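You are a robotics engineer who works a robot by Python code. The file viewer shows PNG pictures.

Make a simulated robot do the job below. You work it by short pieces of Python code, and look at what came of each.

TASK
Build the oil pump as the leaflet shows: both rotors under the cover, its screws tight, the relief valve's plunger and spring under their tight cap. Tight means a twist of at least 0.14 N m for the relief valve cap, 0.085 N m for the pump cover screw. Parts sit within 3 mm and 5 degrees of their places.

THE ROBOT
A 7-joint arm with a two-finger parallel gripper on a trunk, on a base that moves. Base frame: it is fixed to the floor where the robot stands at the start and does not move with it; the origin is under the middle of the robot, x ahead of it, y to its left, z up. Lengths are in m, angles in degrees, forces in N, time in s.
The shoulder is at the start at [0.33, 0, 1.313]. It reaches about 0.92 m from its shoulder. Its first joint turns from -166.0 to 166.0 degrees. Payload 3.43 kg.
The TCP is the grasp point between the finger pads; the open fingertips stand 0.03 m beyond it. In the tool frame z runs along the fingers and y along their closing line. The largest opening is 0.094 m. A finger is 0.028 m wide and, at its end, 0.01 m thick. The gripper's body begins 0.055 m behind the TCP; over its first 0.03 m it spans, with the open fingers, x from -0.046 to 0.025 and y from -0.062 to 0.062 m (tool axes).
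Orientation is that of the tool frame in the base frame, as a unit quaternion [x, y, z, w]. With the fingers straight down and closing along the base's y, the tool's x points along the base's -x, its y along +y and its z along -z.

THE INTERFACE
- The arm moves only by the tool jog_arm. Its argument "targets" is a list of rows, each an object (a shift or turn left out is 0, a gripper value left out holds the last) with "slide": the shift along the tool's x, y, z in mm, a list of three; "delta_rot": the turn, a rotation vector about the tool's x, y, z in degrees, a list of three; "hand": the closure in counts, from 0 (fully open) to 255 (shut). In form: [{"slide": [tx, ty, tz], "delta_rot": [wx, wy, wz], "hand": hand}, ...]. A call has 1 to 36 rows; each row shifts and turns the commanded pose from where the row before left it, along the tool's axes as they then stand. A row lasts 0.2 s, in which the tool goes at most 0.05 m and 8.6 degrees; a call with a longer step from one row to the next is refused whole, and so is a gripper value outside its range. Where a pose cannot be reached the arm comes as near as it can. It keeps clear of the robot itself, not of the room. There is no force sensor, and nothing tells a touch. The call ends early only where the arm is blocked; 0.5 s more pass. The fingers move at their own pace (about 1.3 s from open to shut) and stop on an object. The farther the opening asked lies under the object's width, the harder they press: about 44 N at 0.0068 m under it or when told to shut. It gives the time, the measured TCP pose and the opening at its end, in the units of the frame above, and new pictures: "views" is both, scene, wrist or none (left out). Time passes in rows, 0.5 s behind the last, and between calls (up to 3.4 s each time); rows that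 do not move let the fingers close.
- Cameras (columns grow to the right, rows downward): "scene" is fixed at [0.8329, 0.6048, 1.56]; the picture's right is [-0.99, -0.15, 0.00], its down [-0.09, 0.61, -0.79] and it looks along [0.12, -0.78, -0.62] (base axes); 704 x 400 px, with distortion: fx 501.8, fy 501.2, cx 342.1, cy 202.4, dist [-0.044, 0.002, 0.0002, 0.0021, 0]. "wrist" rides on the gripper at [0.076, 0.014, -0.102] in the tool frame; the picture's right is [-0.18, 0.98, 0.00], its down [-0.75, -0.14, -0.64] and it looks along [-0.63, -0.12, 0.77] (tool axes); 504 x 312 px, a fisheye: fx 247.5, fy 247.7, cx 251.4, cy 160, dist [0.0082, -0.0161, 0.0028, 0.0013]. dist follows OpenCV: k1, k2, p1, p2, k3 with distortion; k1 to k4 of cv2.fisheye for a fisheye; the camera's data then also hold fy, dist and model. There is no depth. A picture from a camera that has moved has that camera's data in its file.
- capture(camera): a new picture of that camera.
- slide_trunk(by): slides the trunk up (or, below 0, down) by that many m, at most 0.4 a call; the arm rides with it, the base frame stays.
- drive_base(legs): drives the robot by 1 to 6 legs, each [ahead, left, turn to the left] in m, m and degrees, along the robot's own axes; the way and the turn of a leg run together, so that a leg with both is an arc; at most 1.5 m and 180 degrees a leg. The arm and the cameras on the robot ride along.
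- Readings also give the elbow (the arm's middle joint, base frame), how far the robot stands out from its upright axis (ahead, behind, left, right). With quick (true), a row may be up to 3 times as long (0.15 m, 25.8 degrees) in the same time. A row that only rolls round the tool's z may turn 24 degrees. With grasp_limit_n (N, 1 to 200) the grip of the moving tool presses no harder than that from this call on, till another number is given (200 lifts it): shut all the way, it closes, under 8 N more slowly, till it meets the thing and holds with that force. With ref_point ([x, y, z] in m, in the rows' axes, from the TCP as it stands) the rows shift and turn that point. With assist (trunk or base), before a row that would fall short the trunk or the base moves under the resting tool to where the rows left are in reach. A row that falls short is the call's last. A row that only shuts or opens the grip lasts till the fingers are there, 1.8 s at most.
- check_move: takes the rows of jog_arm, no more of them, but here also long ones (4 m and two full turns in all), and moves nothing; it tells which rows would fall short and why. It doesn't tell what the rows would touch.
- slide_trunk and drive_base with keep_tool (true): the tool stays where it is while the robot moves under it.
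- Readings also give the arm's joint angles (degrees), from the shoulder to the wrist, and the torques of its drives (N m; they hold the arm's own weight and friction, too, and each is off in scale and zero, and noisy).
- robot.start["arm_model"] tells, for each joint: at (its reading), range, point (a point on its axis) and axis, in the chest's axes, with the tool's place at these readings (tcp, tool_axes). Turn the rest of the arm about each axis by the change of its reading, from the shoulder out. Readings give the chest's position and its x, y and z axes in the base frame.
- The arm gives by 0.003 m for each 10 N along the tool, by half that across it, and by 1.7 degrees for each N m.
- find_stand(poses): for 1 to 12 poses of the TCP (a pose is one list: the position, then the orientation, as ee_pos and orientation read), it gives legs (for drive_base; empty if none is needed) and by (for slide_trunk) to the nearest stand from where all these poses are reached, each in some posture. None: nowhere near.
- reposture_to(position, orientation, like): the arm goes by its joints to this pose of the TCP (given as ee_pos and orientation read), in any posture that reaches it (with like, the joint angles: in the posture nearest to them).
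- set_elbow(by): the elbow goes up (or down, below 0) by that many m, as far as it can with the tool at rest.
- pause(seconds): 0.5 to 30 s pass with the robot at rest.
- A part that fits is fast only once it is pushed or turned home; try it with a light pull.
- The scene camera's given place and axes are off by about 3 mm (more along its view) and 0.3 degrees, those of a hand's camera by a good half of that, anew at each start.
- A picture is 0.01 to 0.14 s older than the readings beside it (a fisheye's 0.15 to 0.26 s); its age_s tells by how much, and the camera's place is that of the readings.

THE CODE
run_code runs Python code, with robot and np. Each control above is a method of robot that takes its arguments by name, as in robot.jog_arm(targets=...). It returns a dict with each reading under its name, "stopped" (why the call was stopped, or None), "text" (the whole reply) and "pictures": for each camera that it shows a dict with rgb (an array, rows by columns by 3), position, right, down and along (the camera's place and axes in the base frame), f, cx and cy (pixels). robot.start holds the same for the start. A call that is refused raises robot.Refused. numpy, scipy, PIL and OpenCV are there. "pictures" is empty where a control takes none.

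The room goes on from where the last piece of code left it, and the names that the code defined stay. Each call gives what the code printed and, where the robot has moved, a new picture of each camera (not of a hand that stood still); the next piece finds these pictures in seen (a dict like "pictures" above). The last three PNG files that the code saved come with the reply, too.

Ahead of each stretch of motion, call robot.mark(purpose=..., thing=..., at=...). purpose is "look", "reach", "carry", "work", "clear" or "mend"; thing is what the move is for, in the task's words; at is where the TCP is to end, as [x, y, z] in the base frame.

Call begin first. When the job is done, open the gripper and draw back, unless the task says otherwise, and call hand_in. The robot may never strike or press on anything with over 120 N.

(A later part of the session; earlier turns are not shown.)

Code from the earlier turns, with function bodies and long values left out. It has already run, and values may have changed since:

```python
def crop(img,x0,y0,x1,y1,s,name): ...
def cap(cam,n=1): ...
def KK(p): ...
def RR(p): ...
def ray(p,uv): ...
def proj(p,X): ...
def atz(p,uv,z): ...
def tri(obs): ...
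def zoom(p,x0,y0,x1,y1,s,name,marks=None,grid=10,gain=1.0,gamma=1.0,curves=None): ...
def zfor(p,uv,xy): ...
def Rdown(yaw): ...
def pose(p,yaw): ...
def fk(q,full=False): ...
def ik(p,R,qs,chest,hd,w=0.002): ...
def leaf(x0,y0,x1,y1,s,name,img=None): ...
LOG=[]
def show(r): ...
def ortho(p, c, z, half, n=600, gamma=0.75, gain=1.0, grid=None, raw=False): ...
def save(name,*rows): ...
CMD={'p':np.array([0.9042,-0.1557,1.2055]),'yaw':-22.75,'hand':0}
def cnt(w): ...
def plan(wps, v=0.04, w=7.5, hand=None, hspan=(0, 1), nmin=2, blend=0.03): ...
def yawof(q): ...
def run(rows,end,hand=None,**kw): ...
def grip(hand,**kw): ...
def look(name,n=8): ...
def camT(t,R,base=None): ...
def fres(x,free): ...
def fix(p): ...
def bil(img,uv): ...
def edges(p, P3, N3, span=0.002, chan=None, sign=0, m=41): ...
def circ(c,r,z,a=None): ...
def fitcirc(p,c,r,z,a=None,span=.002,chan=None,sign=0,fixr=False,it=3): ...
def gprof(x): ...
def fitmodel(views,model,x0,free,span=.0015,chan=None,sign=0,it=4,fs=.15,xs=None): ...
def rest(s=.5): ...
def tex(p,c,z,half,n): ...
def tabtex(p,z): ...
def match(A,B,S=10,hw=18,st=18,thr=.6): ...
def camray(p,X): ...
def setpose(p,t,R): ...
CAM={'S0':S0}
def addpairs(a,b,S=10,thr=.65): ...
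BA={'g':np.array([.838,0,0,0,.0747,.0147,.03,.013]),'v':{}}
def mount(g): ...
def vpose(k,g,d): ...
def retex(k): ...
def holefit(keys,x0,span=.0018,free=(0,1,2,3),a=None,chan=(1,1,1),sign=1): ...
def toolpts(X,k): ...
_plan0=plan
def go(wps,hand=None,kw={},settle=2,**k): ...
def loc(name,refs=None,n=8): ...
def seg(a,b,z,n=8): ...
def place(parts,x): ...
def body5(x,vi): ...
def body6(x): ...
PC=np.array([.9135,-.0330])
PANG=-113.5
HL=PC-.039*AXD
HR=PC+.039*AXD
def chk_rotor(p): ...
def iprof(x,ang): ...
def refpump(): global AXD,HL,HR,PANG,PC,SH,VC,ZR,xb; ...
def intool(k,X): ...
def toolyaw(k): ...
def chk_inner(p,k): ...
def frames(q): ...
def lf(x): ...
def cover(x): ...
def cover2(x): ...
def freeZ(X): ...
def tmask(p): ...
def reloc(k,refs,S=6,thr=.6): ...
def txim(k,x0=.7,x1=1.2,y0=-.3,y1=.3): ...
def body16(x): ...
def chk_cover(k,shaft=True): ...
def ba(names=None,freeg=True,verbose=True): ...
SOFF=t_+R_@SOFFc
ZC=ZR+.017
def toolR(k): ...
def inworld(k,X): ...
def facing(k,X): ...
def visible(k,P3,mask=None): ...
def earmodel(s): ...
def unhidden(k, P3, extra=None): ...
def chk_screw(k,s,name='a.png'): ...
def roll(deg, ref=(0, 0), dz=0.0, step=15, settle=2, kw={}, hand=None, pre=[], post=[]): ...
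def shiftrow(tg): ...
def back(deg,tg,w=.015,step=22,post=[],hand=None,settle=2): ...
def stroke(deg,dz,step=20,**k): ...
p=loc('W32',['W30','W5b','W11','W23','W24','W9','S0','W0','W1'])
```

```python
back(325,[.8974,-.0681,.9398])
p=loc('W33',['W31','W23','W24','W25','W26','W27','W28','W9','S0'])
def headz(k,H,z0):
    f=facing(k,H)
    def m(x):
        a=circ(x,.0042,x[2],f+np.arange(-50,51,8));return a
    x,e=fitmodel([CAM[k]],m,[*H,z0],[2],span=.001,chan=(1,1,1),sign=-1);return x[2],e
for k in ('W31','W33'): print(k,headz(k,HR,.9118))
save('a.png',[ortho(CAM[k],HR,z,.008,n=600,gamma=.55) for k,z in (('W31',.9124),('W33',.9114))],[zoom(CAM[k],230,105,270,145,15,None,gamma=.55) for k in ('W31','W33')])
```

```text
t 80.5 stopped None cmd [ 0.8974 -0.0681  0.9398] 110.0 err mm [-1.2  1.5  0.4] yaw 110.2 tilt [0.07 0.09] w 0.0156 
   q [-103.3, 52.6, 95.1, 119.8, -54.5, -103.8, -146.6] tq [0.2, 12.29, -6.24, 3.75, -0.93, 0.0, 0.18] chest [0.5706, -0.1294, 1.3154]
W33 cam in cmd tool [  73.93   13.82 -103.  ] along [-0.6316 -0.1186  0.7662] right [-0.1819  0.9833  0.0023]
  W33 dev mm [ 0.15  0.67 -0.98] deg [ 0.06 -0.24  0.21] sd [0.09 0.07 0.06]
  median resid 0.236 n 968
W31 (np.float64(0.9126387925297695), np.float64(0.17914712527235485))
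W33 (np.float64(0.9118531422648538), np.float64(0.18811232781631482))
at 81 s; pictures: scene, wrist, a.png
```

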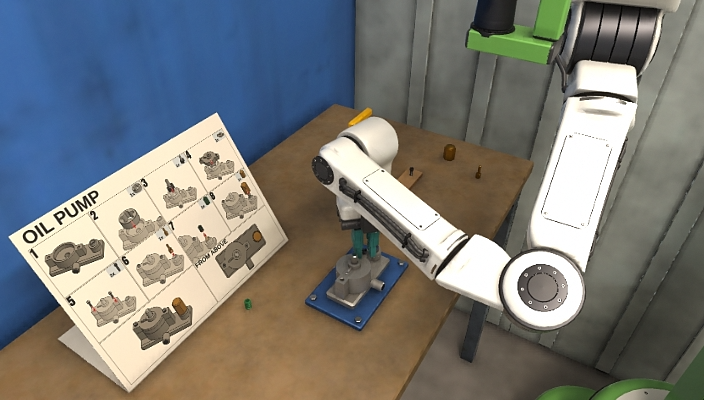

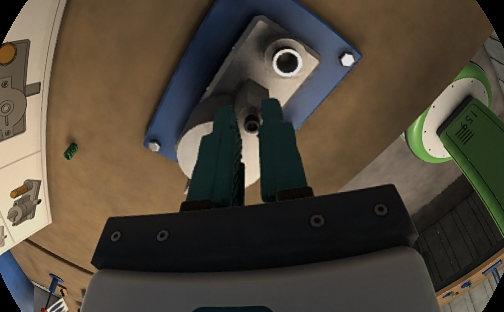

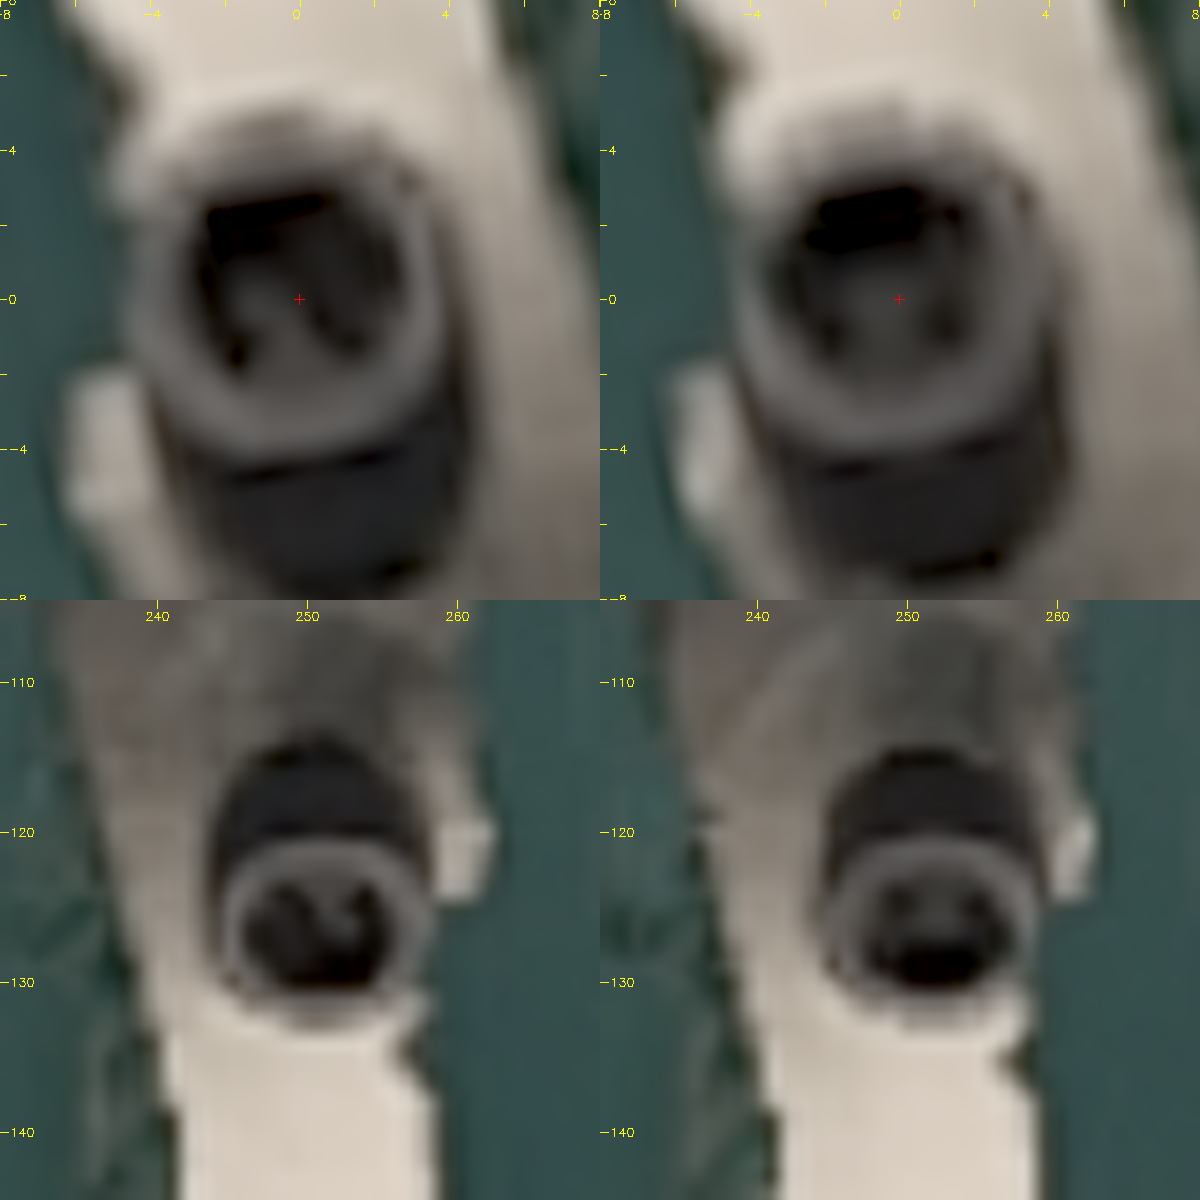

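```python
def stroke(deg,dz,tg=None,step=20,**k):
    pre=[{'hand':255}]
    if tg is not None: pre=[shiftrow(tg)]+pre;CMD['p']=np.array(tg,float)
    CMD['hand']=255
    return roll(deg,dz=dz,step=step,pre=pre,**k)
def tq(n=4):
    v=np.array([robot.pause(seconds=.5)['joint torques'] for i in range(n)]);print('torques',np.round(v.mean(0),2),'J7',v[:,6]);return v
stroke(325,-.0009,[.8973,-.0683,.9404])
p=loc('W34',['W30','W32','W5b','W11','W23','W24','W9','S0'])
save('a.png',[zoom(CAM[k],225,95,275,145,12,None,gamma=.55) for k in ('W32','W34')])
```

```text
t 85.5 stopped None cmd [ 0.8973 -0.0683  0.9395] -215.0 err mm [-1.1  1.2  0.5] yaw 144.72 tilt [0.03 0.11] w 0.0087 
   q [-90.1, 85.2, 115.7, 118.0, -72.6, -70.0, 160.4] tq [0.09, 16.92, -7.22, 1.53, -0.79, 0.32, -0.02] chest [0.5706, -0.1293, 1.3159]
W34 cam in cmd tool [  74.88   13.49 -102.2 ] along [-0.6304 -0.1231  0.7664] right [-0.1894  0.9819  0.0018]
  W34 dev mm [-0.48  0.45 -1.01] deg [ 0.26 -0.08  0.09] sd [0.08 0.06 0.04]
  median resid 0.258 n 832
at 86 s; pictures: scene, wrist, a.png
```

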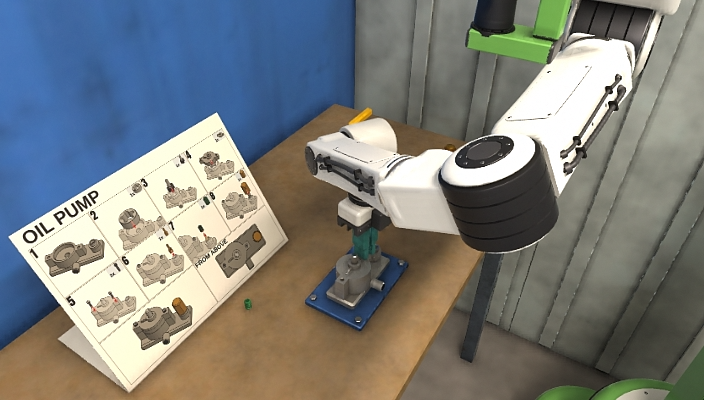

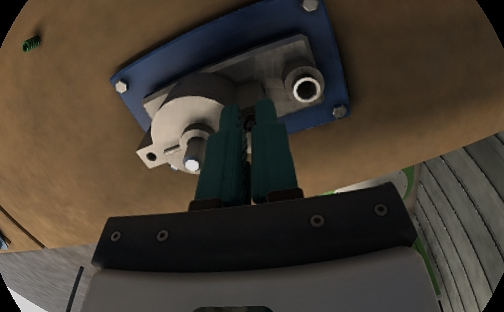

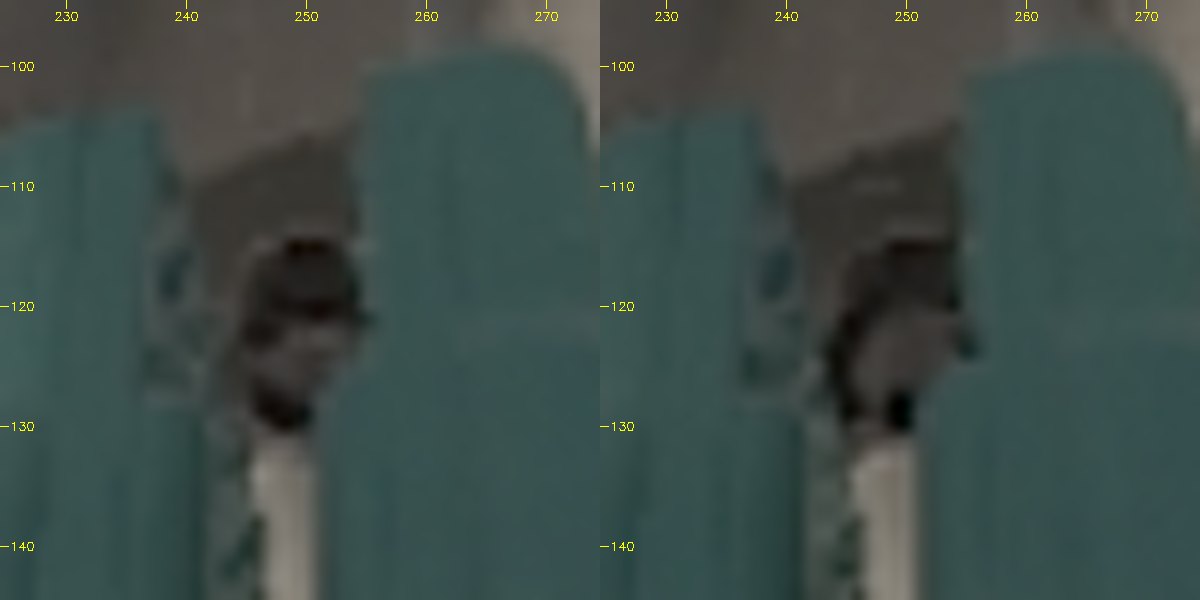

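```python
back(325,[.8973,-.0683,.9402])
p=loc('W35',['W31','W33','W23','W24','W25','W26','W27','W9','S0'])
for k in ('W31','W33','W35'): print(k,headz(k,HR,.9115))
save('a.png',[ortho(CAM[k],HR,z,.008,n=600,gamma=.55) for k,z in (('W33',.9114),('W35',.9106))],[zoom(CAM[k],230,105,270,145,15,None,gamma=.55) for k in ('W33','W35')])
```

```text
t 90.4 stopped None cmd [ 0.8973 -0.0683  0.9402] 110.0 err mm [-0.7  1.4  0.4] yaw 110.11 tilt [-0.25  0.04] w 0.0158 
   q [-102.8, 53.1, 95.0, 119.7, -55.2, -103.9, -147.1] tq [0.59, 12.43, -6.27, 3.8, -0.98, -0.01, 0.1] chest [0.5713, -0.1295, 1.3135]
W35 cam in cmd tool [  75.31   13.26 -102.8 ] along [-0.6314 -0.1137  0.7671] right [-0.1813  0.9835 -0.0034]
  W35 dev mm [-0.23  0.75 -1.83] deg [0.05 0.13 0.06] sd [0.11 0.07 0.06]
  median resid 0.315 n 909
W31 (np.float64(0.9127260450181656), np.float64(0.12387744751148025))
W33 (np.float64(0.9118329730700004), np.float64(0.14635752328277626))
W35 (np.float64(0.9113053220639181), np.float64(0.24537803868112112))
at 90 s; pictures: scene, wrist, a.png
```

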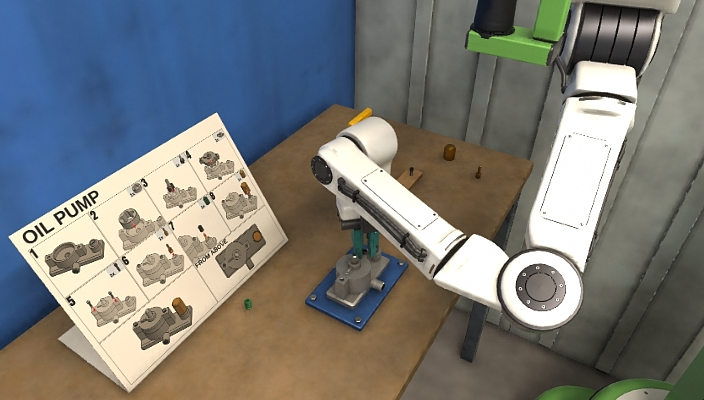

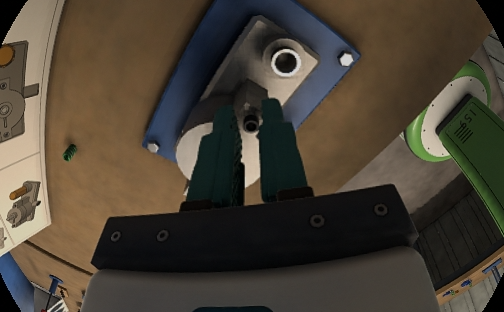

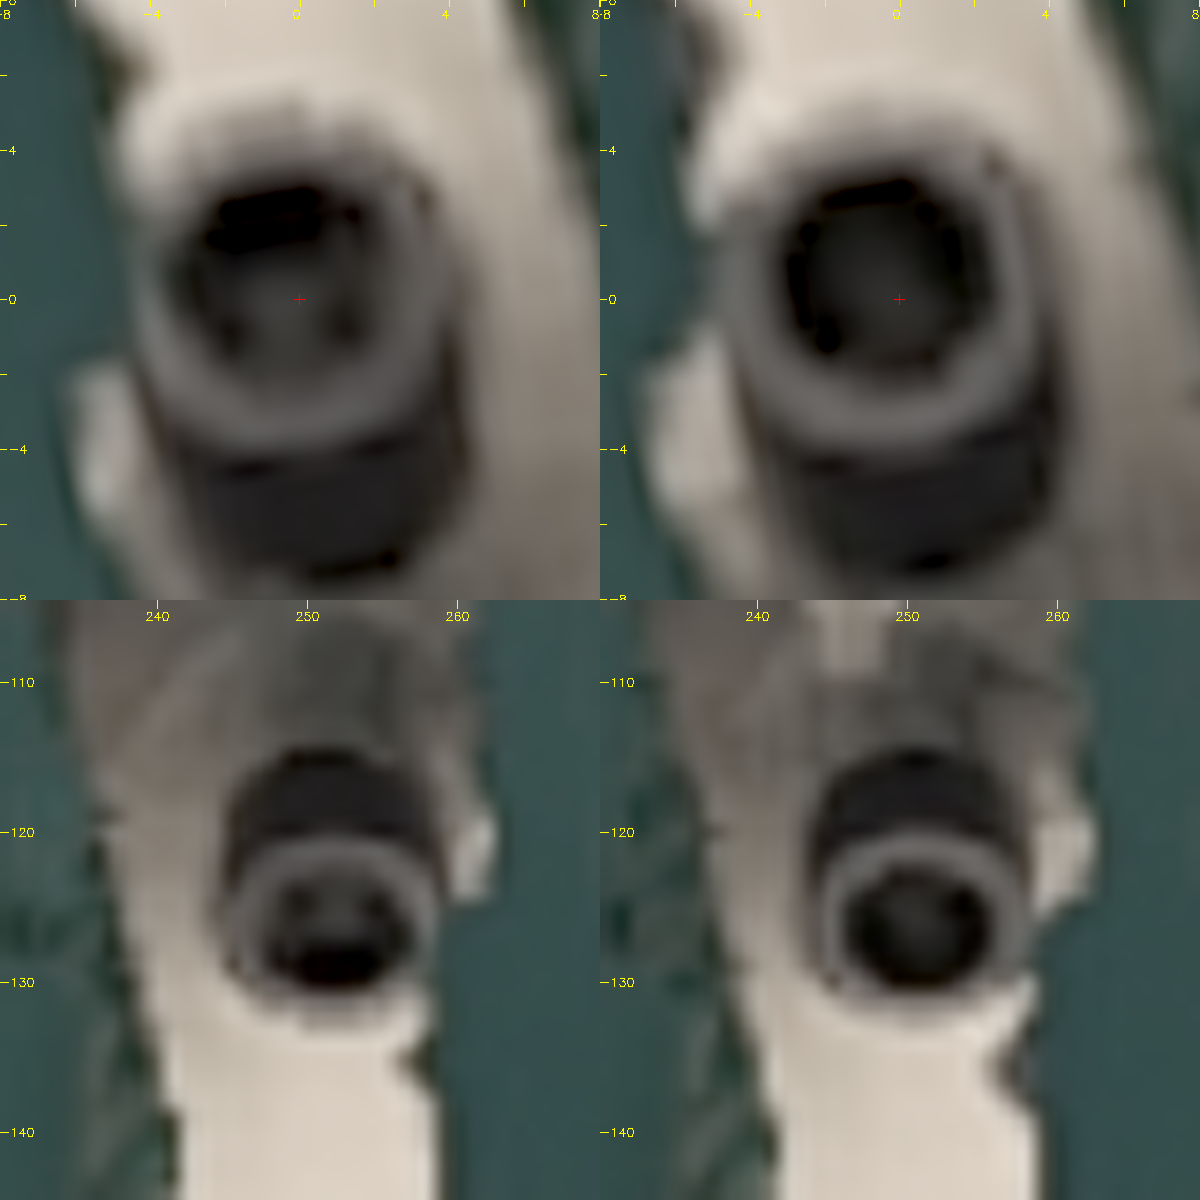

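```python
r=stroke(110,-.0003,[.8974,-.0685,.9412],settle=0)
for i in range(2):
    if abs(r['joint torques'][6]-.06)<.14: r=roll(107.5,dz=-.0002,step=20,settle=0)
rest()
p=loc('W36',['W30','W32','W34','W5b','W11','W23','W29','W9','S0'])
zoom(p,225,95,275,145,12,'a.png',gamma=.55)
```

```text
t 93.0 stopped None cmd [ 0.8974 -0.0685  0.9409] 0.0 err mm [-1.3  1.9 -0.2] yaw -0.23 tilt [-0.11  0.  ] w 0.0082 
   q [-96.0, 73.3, 107.1, 118.6, -67.0, -83.9, -48.9] tq [1.47, 15.79, -8.68, 2.4, -0.69, 0.95, 0.06] chest [0.5713, -0.1294, 1.3137]
t 94.7 stopped None cmd [ 0.8974 -0.0685  0.9407] -107.5 err mm [-0.9  1.7  0.1] yaw -107.5 tilt [0.05 0.32] w 0.0082 
   q [-90.4, 84.3, 115.1, 117.9, -72.3, -71.1, 53.0] tq [1.26, 17.19, -8.23, 2.18, -1.17, 0.69, 0.03] chest [0.5711, -0.129, 1.3154]
t 96.4 stopped None cmd [ 0.8974 -0.0685  0.9405] -215.0 err mm [-0.1  0.9 -0.7] yaw 144.83 tilt [0.25 0.04] w 0.0082 
   q [-90.3, 85.0, 115.4, 118.1, -72.6, -70.2, 160.3] tq [0.37, 17.75, -7.56, 1.35, -0.99, 0.08, 0.07] chest [0.5702, -0.1286, 1.3141]
rest t 96.9 err mm [-0.1  1.  -0.7] yaw 145.2 tilt [0.25 0.04] w 0.0082 tq [0.16, 17.62, -7.93, 1.28, -0.82, -0.04, 0.0]
W36 cam in cmd tool [  75.49   13.31 -102.2 ] along [-0.6285 -0.1176  0.769 ] right [-0.1809  0.9835  0.0025]
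  W36 dev mm [-0.09  0.34 -1.68] deg [ 0.14 -0.2   0.09] sd [0.1  0.07 0.06]
  median resid 0.3 n 882
at 97 s; pictures: scene, wrist, a.png
```

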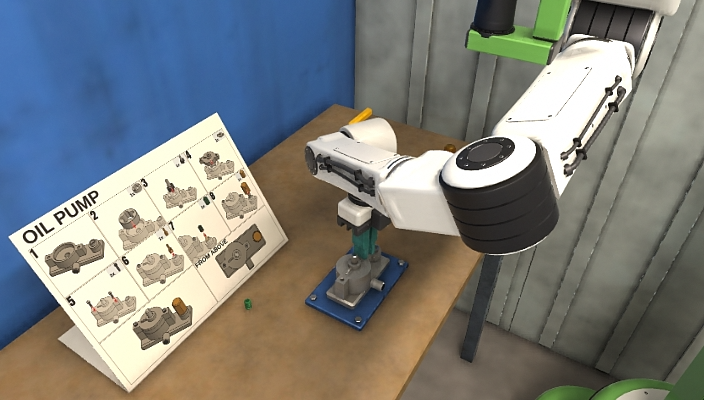

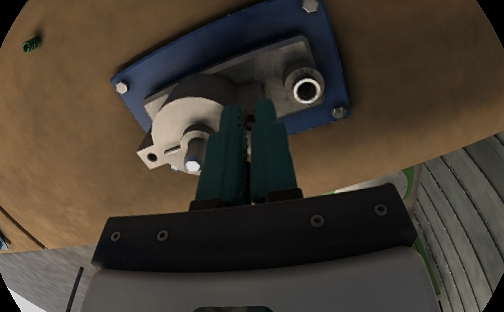

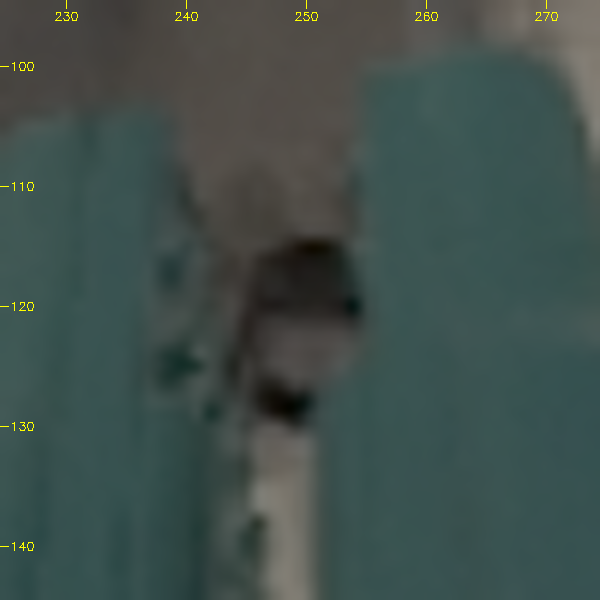

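```python
back(325,[.8974,-.0685,.9412])
p=loc('W37',['W31','W33','W35','W23','W24','W25','W26','W9','S0'])
for k in ('W31','W33','W35','W37'): print(k,headz(k,HR,.9112))
save('a.png',[ortho(CAM[k],HR,z,.008,n=600,gamma=.55) for k,z in (('W35',.9106),('W37',.9098))],[zoom(CAM[k],230,105,270,145,15,None,gamma=.55) for k in ('W35','W37')])
```

```text
t 101.4 stopped None cmd [ 0.8974 -0.0685  0.9412] 110.0 err mm [-2.   0.3  0.7] yaw 110.04 tilt [-0.13 -0.19] w 0.0152 
   q [-102.8, 53.4, 94.9, 119.9, -55.7, -103.7, -147.2] tq [0.48, 13.35, -6.07, 3.65, -0.83, -0.01, 0.14] chest [0.5713, -0.1293, 1.3125]
W37 cam in cmd tool [  74.82   13.72 -103.  ] along [-0.6289 -0.1153  0.7689] right [-0.1836  0.983  -0.0028]
  W37 dev mm [-0.52  0.8  -0.29] deg [-0.2   0.15 -0.89] sd [0.13 0.09 0.07]
  median resid 0.333 n 637
W31 (np.float64(0.9126986015200121), np.float64(0.15261244448872024))
W33 (np.float64(0.9118609312018515), np.float64(0.1800826539633197))
W35 (np.float64(0.9112554438347239), np.float64(0.16356010273281296))
W37 (np.float64(0.9096707248037055), np.float64(0.16575475430139475))
at 101 s; pictures: scene, wrist, a.png
```

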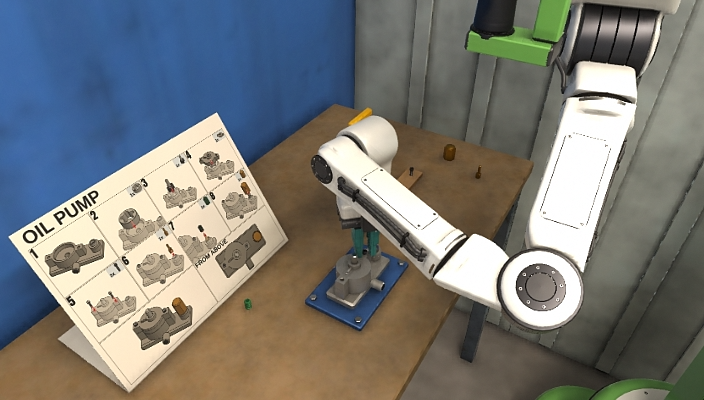

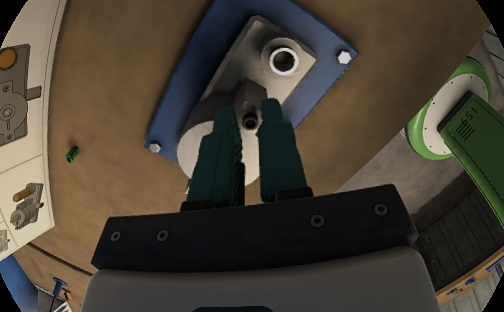

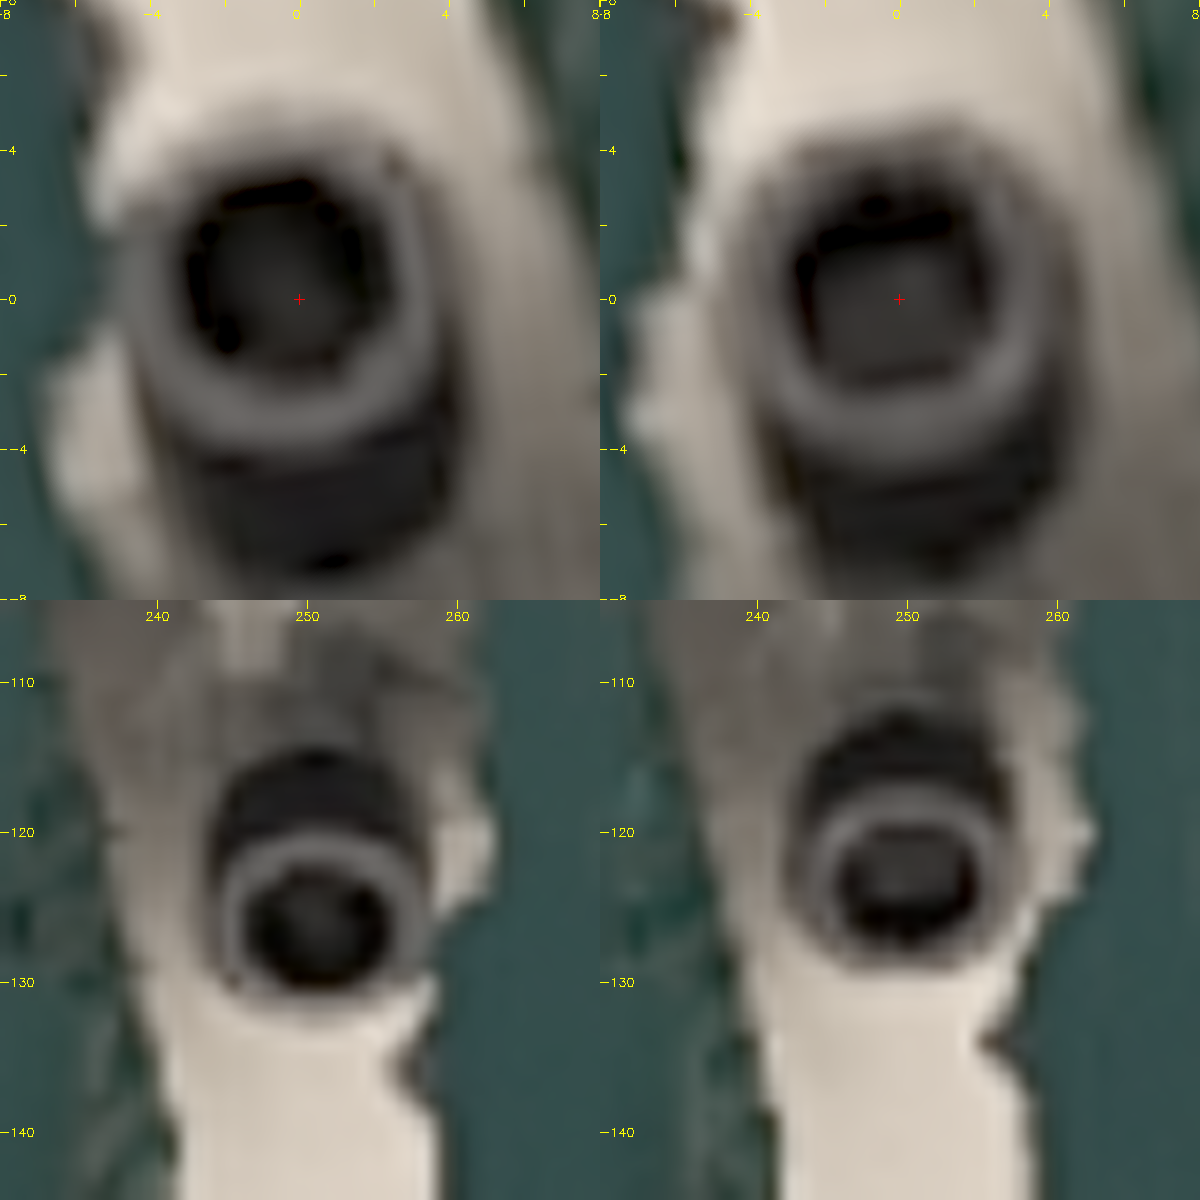

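```python
r=stroke(60,-.0001,[.8976,-.0683,.9398],settle=0)
n=60
while n<300 and abs(r['joint torques'][6]-.06)<.14:
    r=roll(65,dz=-.0001,step=20,settle=0);n+=65
print('turned',n)
v=tq(2)
p=loc('W38',['W30','W32','W34','W5b','W11','W23','W29','W16','W9','S0'])
zoom(p,225,95,275,145,12,'a.png',gamma=.55)
```

```text
t 103.4 stopped None cmd [ 0.8976 -0.0683  0.9397] 50.0 err mm [-1.5  0.4  0.3] yaw 49.8 tilt [0.06 0.15] w 0.0083 
   q [-99.0, 65.3, 102.2, 118.9, -62.6, -92.0, -94.5] tq [1.83, 13.56, -6.41, 3.56, -1.22, 0.62, 0.17] chest [0.5711, -0.1278, 1.3139]
t 104.8 stopped None cmd [ 0.8976 -0.0683  0.9396] -15.0 err mm [-1.4  0.   0.3] yaw -15.06 tilt [0.24 0.08] w 0.0083 
   q [-94.8, 76.1, 109.0, 118.5, -68.4, -80.5, -35.4] tq [0.82, 16.63, -7.73, 2.38, -1.17, 0.22, 0.02] chest [0.5712, -0.128, 1.3134]
t 106.1 stopped None cmd [ 0.8976 -0.0683  0.9395] -80.0 err mm [-0.4  0.   1.2] yaw -79.7 tilt [-0.15 -0.18] w 0.008 
   q [-90.7, 84.3, 114.9, 117.8, -72.9, -71.0, 25.8] tq [-0.41, 18.13, -6.43, 0.84, -0.32, -0.52, 0.2] chest [0.5709, -0.1287, 1.3147]
turned 190
torques [-0.45 18.05 -6.66  0.14 -0.5  -0.64  0.11] J7 [0.1  0.12]
W38 cam in cmd tool [  77.27   14.44 -101.6 ] along [-0.6333 -0.1206  0.7645] right [-0.1835  0.9831  0.003 ]
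  W38 dev mm [-0.53 -0.68 -0.9 ] deg [-0.25  0.24  0.13] sd [0.21 0.14 0.09]
  median resid 0.35 n 410
at 107 s; pictures: scene, wrist, a.png
```

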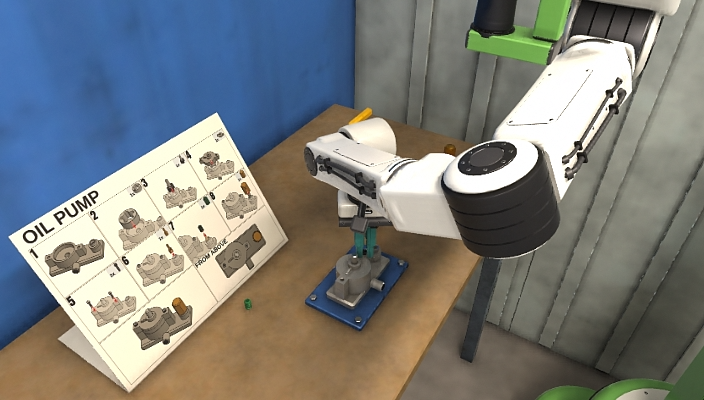

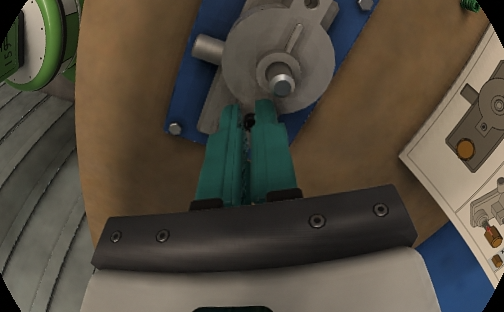

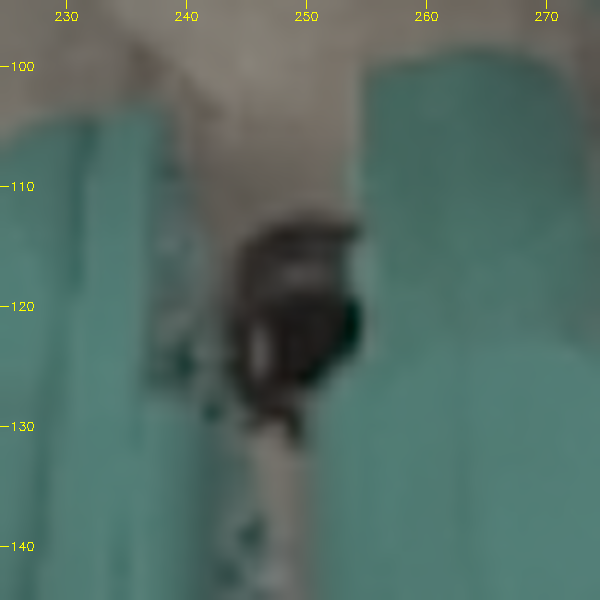

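```python
s2,e=tri([(CAM['W9'],(40,74.7)),(CAM['W10'],(19.8,88)),(CAM['W5b'],(34.3,164.8)),(CAM['W1'],(118.5,79)),(CAM['W20'],(196.7,61.5)),(CAM['W21'],(182,69))]);print(s2,e)
hs=holefit(['W20','W21','W22'],[*s2[:2],.8661,.003],span=.001,free=(0,1,3))[0];print(hs)
s2=hs[:3]
robot.mark(purpose='clear',thing='pump cover screw',at=[.8976,-.0683,.975])
grip(cnt(.016))
robot.mark(purpose='reach',thing='pump cover screw',at=[float(s2[0]),float(s2[1]),.8945])
rows,end=_plan0([(CMD['p']+[0,0,.045],-80),([s2[0],s2[1],.955],15),([s2[0],s2[1],.905],15)],hand=cnt(.024),hspan=(.25,1),blend=.025,w=8)
ck=robot.check_move(targets=rows)['text'];print(len(rows),ck)
if 'every row' in ck:
    run(rows+[{},{}],end,cnt(.024))
    p=loc('W39',['W20','W21','W22','W9','W10','W1','S0','W0'])
    h3,e=holefit(['W39'],[*s2[:2],.8661,.003],span=.001,free=(0,1,3));print('socket',h3,e,intool('W39',h3[:3]),intool('W39',s2))
    zoom(p,200,60,300,160,10,'a.png',gamma=.5,curves=[proj(p,circ(h3,.0045,.8661)[0][::3]),proj(p,circ(h3,.004,.8452)[0][::3])])
    S39=setpose(cap('scene',8),CAM['S0']['position'],RR(CAM['S0']))
    zoom(S39,320,235,395,310,12,'b.png',gamma=.8)
```

```text
[ 0.8213 -0.4171  0.8669] [array([0.16, 0.12]), array([0.33, 0.15]), array([-0.2 ,  0.57]), array([ 0.17, -0.11]), array([-0.27, -0.65]), array([ 0.83, -0.93])]
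[ 0.8211 -0.4175  0.8661  0.003 ]
t 108.0 stopped None cmd [ 0.8976 -0.0683  0.9395] -80.0 err mm [-0.8  0.8  1.3] yaw -79.86 tilt [-0.23 -0.1 ] w 0.0162 
   q [-90.8, 84.4, 114.8, 117.9, -73.0, -71.1, 26.1] tq [0.69, 16.39, -7.32, 1.17, -0.78, -0.09, 0.02] chest [0.571, -0.1285, 1.3146]
16 every row is in reach
t 111.7 stopped None cmd [ 0.8211 -0.4175  0.905 ] 15.0 err mm [0.1 1.2 0.8] yaw 14.93 tilt [-0.21 -0.14] w 0.0244 
   q [-37.6, 54.3, 94.8, 107.9, -54.7, -96.5, -107.5] tq [-0.29, 14.94, -6.86, 4.04, -0.94, 0.06, 0.1] chest [0.5709, -0.1287, 1.3143]
W39 cam in cmd tool [  73.56   15.16 -102.7 ] along [-0.6277 -0.1188  0.7692] right [-0.184   0.9829  0.0016]
  W39 dev mm [0.94 0.44 0.61] deg [-0.15  0.11 -0.11] sd [0.15 0.17 0.09]
  median resid 0.394 n 201
socket [ 0.8215 -0.4167  0.8661  0.0036] 0.24342893483569833 [0.0003 0.0005 0.0395] [ 0.0009 -0.0001  0.0395]
at 112 s; pictures: scene, wrist, a.png, b.png
```

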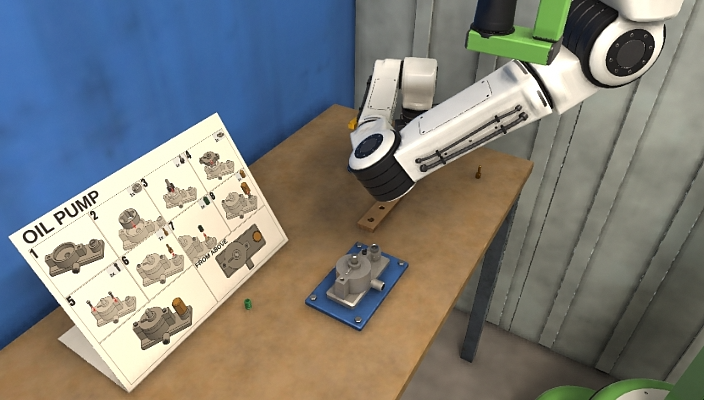

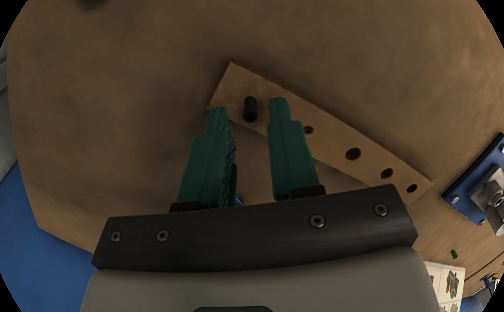

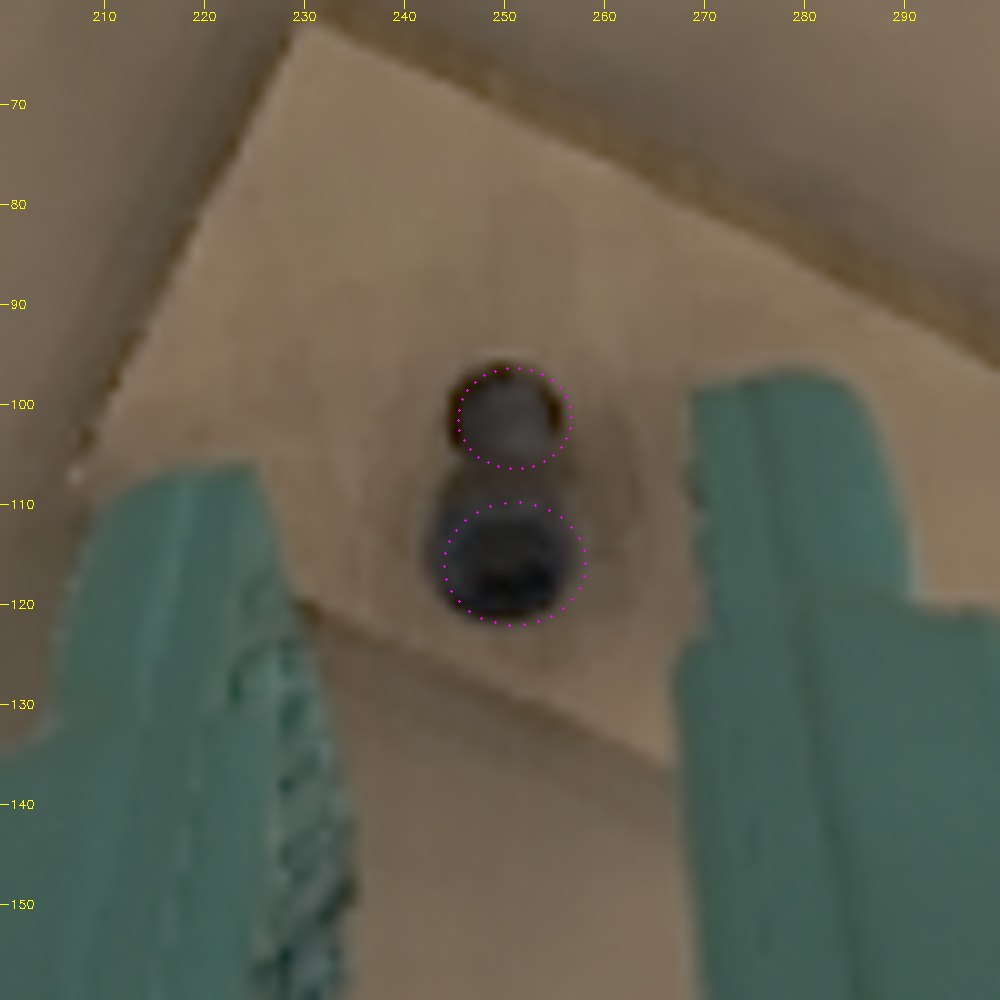

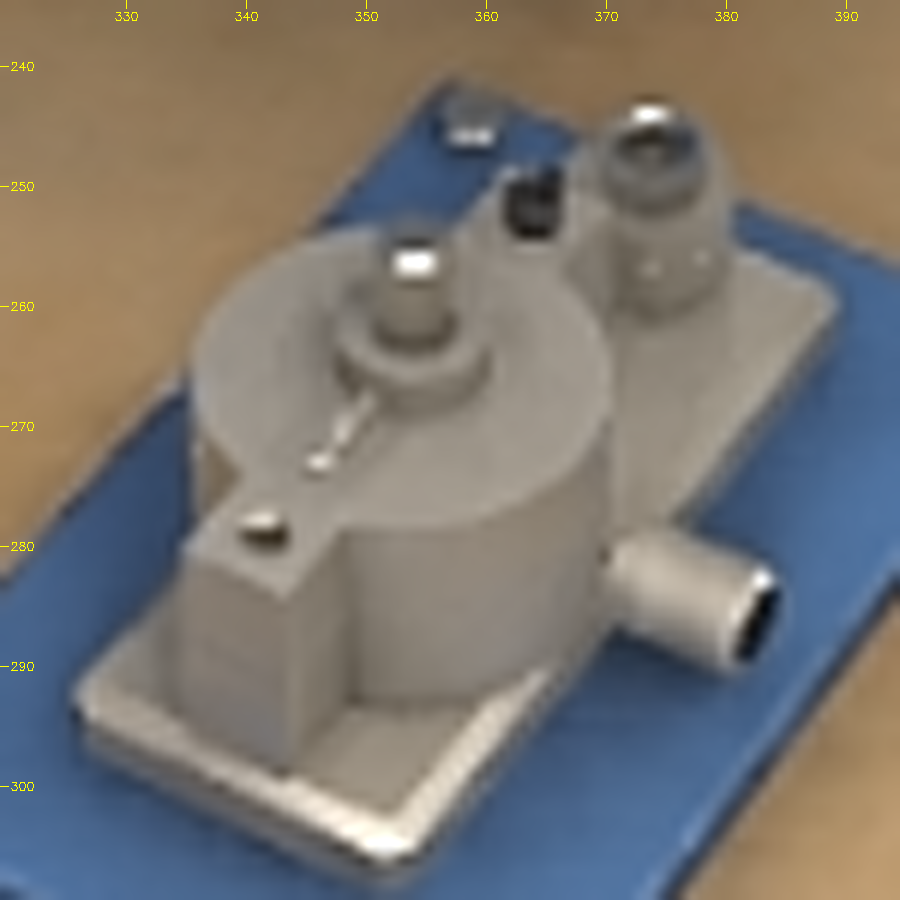

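```python
d=Rdown(CMD['yaw']).apply([.0004,0,.0105])
rows,end=_plan0([(CMD['p']+d,15)],v=.006);run(rows+[{'hand':255}],end,255)
p=loc('W40',['W39','W20','W21','W22','W9','W1','S0'])
T=intool('W40',s2);print(T)
SOFF=np.array([T[0],.0003,T[2]+.0309]);print(SOFF)
a=zoom(p,215,85,285,145,10,None,gamma=.5,curves=[proj(p,circ(s2,.0047,.8661)[0][::3])])
yw=115
tg=np.r_[HL,ZC+.005]-Rdown(yw).apply(SOFF)
robot.mark(purpose='carry',thing='pump cover screw',at=[float(tg[0]),float(tg[1]),.941])
p0=CMD['p'].copy()
rows1,e1=_plan0([(p0+[0,0,.016],15)],v=.012)
CMDs=dict(CMD);CMD['p']=e1[:3].copy()
rows2,e2=_plan0([(p0+[0,0,.105],25),(tg+[0,0,.045],yw),(tg,yw)],blend=.025,v=.037,w=8);CMD.update(CMDs)
ck=robot.check_move(targets=rows1+rows2)['text'];print(ck)
if 'every row' in ck and .006<LOG[-1]['grip_width']<.011:
    run(rows1+rows2+[{},{}],e2)
    p=loc('W41',['W23','W24','W31','W16','W11','W6','W1','S0','W0'])
    hole,T=chk_screw('W41',-1)
    zoom(p,170,20,330,170,7,'b.png',gamma=.7,curves=[proj(p,cover([*PC,ZC,PANG,.0037])[0])])
save('c.png',a)
```

```text
t 113.6 stopped None cmd [ 0.8207 -0.4176  0.8945] 15.0 err mm [0.6 0.8 1.4] yaw 15.06 tilt [ 0.03 -0.23] w 0.0086 
   q [-37.8, 53.5, 95.7, 107.0, -53.4, -95.5, -107.0] tq [0.25, 14.11, -6.8, 4.33, -0.91, 0.04, 0.06] chest [0.571, -0.1286, 1.3143]
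W40 cam in cmd tool [  76.37   14.78 -103.1 ] along [-0.6311 -0.1175  0.7668] right [-0.1827  0.9832  0.0004]
  W40 dev mm [ 0.82  0.2  -0.46] deg [-0.22 -0.1  -0.11] sd [0.08 0.11 0.05]
  median resid 0.344 n 366
[0.0005 0.0001 0.0279]
[0.0005 0.0003 0.0588]
every row is in reach
t 118.1 stopped None cmd [0.9284 0.004  0.9678] 115.0 err mm [-1.3  1.   0.8] yaw 114.91 tilt [ 0. -0.] w 0.0086 
   q [-103.6, 66.7, 94.9, 111.8, -66.6, -94.3, -145.8] tq [-0.06, 16.45, -7.84, 2.63, -0.98, 0.02, 0.1] chest [0.5709, -0.1285, 1.3146]
W41 cam in cmd tool [  75.04   13.92 -103.36] along [-0.6308 -0.1184  0.7669] right [-0.1853  0.9826 -0.0008]
  W41 dev mm [0.23 0.13 0.63] deg [ 0.05  0.02 -0.05] sd [0.13 0.1  0.07]
  median resid 0.314 n 876
cover [   0.9128   -0.0324    0.904  -113.3775] 0.23185029965539267 hole [0.9282 0.0034] tip pred [0.9285 0.0036 0.9096] shift mm [-0.2862 -0.2646]
at 118 s; pictures: scene, wrist, a.png, b.png, c.png
```

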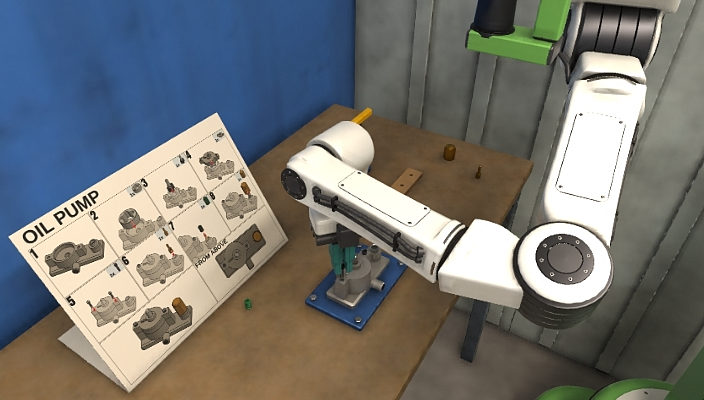

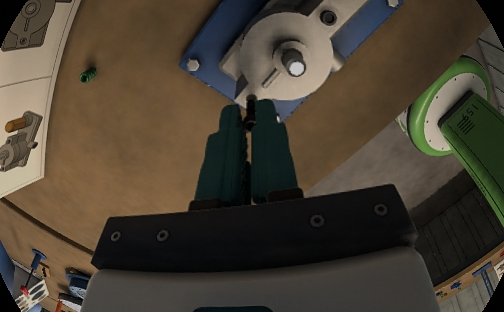

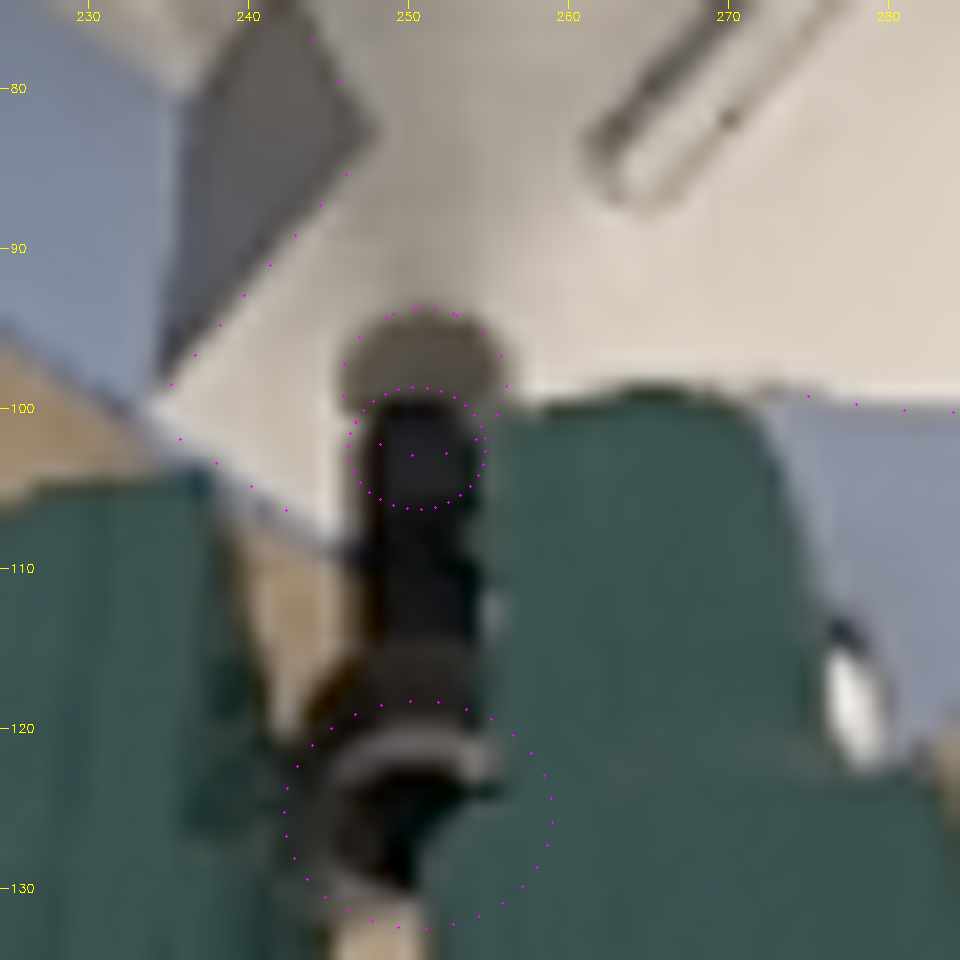

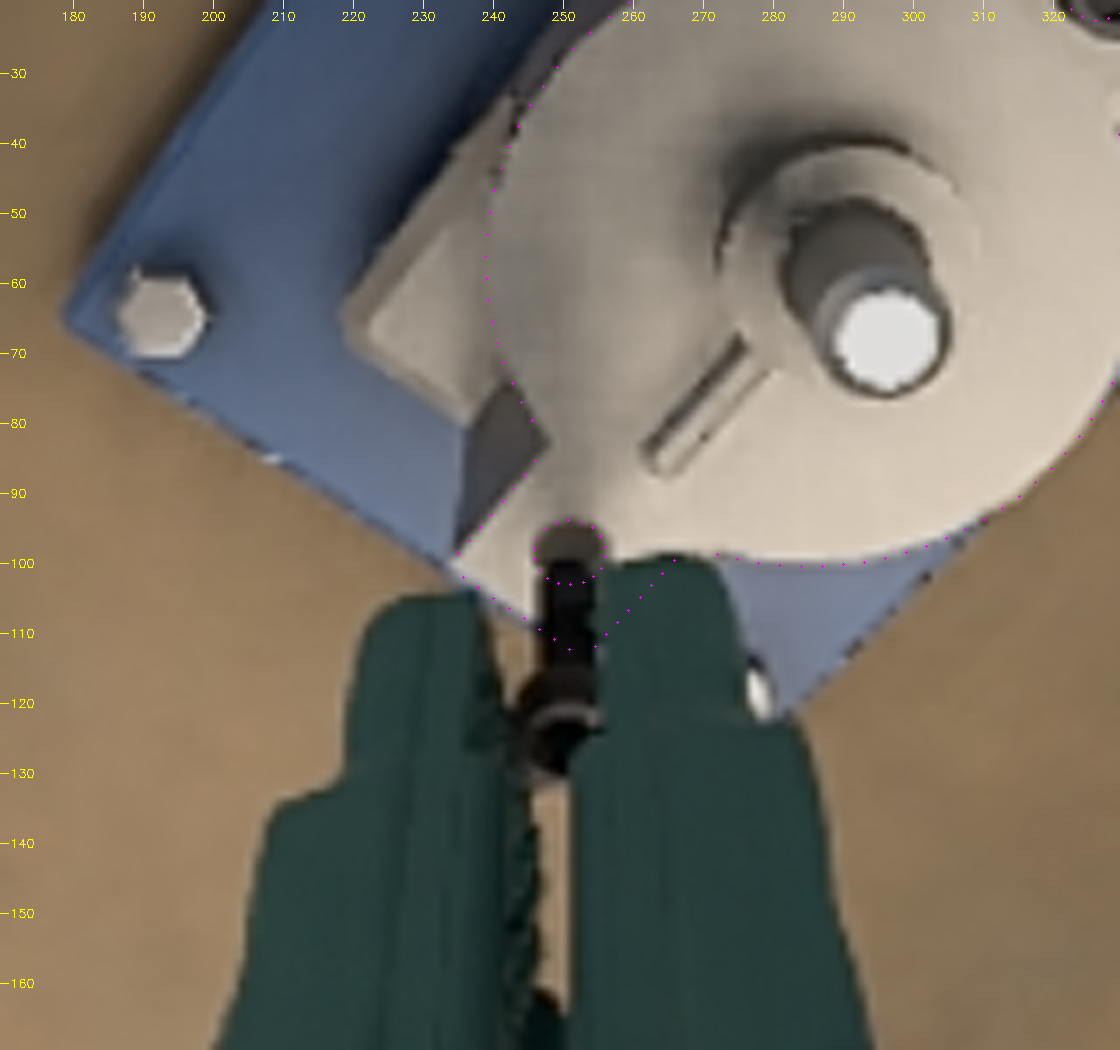

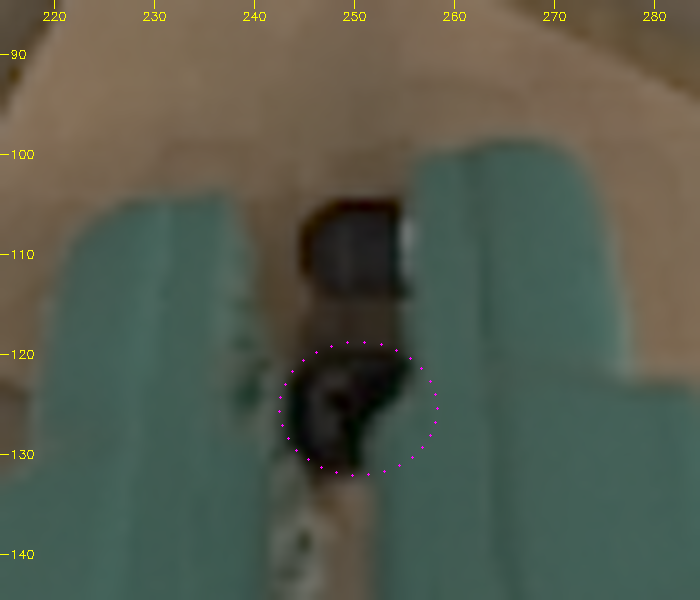

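```python
go([(CMD['p']+[-.0001,-.0001,-.0105],115)],v=.004)
p=loc('W42',['W41','W23','W24','W11','S0','W0'])
print(inworld('W42',SOFF),HL)
a=zoom(p,225,85,275,135,12,None,gamma=.55)
if BA['v']['W42'][2]<.0016:
    go([([CMD['p'][0],CMD['p'][1],.9400],115)],v=.004)
    p=loc('W43',['W41','W42','W23','W24','W11','S0','W0'])
    print(inworld('W43',SOFF),HL)
save('a.png',[a,zoom(p,225,85,275,135,12,None,gamma=.55)])
```

```text
t 119.6 stopped None cmd [0.9283 0.0039 0.9573] 115.0 err mm [1.3 0.3 1.7] yaw 114.91 tilt [ 0.03 -0.16] w 0.0086 
   q [-103.8, 65.8, 95.8, 111.0, -65.4, -93.5, -145.2] tq [0.21, 16.59, -7.6, 2.88, -0.95, 0.04, 0.06] chest [0.5709, -0.1285, 1.3146]
W42 cam in cmd tool [  74.57   13.04 -103.76] along [-0.629  -0.1215  0.7678] right [-0.1882  0.9821  0.0012]
  W42 dev mm [ 0.61  0.38 -0.49] deg [ 0.09 -0.05 -0.15] sd [0.13 0.09 0.07]
  median resid 0.289 n 662
[0.9289 0.0038 0.898 ] [0.9283 0.0034]
t 121.3 stopped None cmd [0.9283 0.0039 0.94  ] 115.0 err mm [-0.2  1.1  2.7] yaw 114.91 tilt [-0.03 -0.25] w 0.0086 
   q [-104.2, 64.5, 97.1, 110.0, -63.9, -92.4, -144.3] tq [-0.16, 15.24, -6.2, 1.97, -0.32, 0.09, 0.03] chest [0.5708, -0.1286, 1.3147]
W43 cam in cmd tool [  74.71   13.21 -105.3 ] along [-0.6296 -0.1197  0.7677] right [-0.1863  0.9825  0.0005]
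  W43 dev mm [0.14 0.49 1.59] deg [-0.04  0.04 -0.14] sd [0.11 0.08 0.07]
  median resid 0.302 n 718
[0.9283 0.0038 0.8828] [0.9283 0.0034]
at 121 s; pictures: scene, wrist, a.png
```

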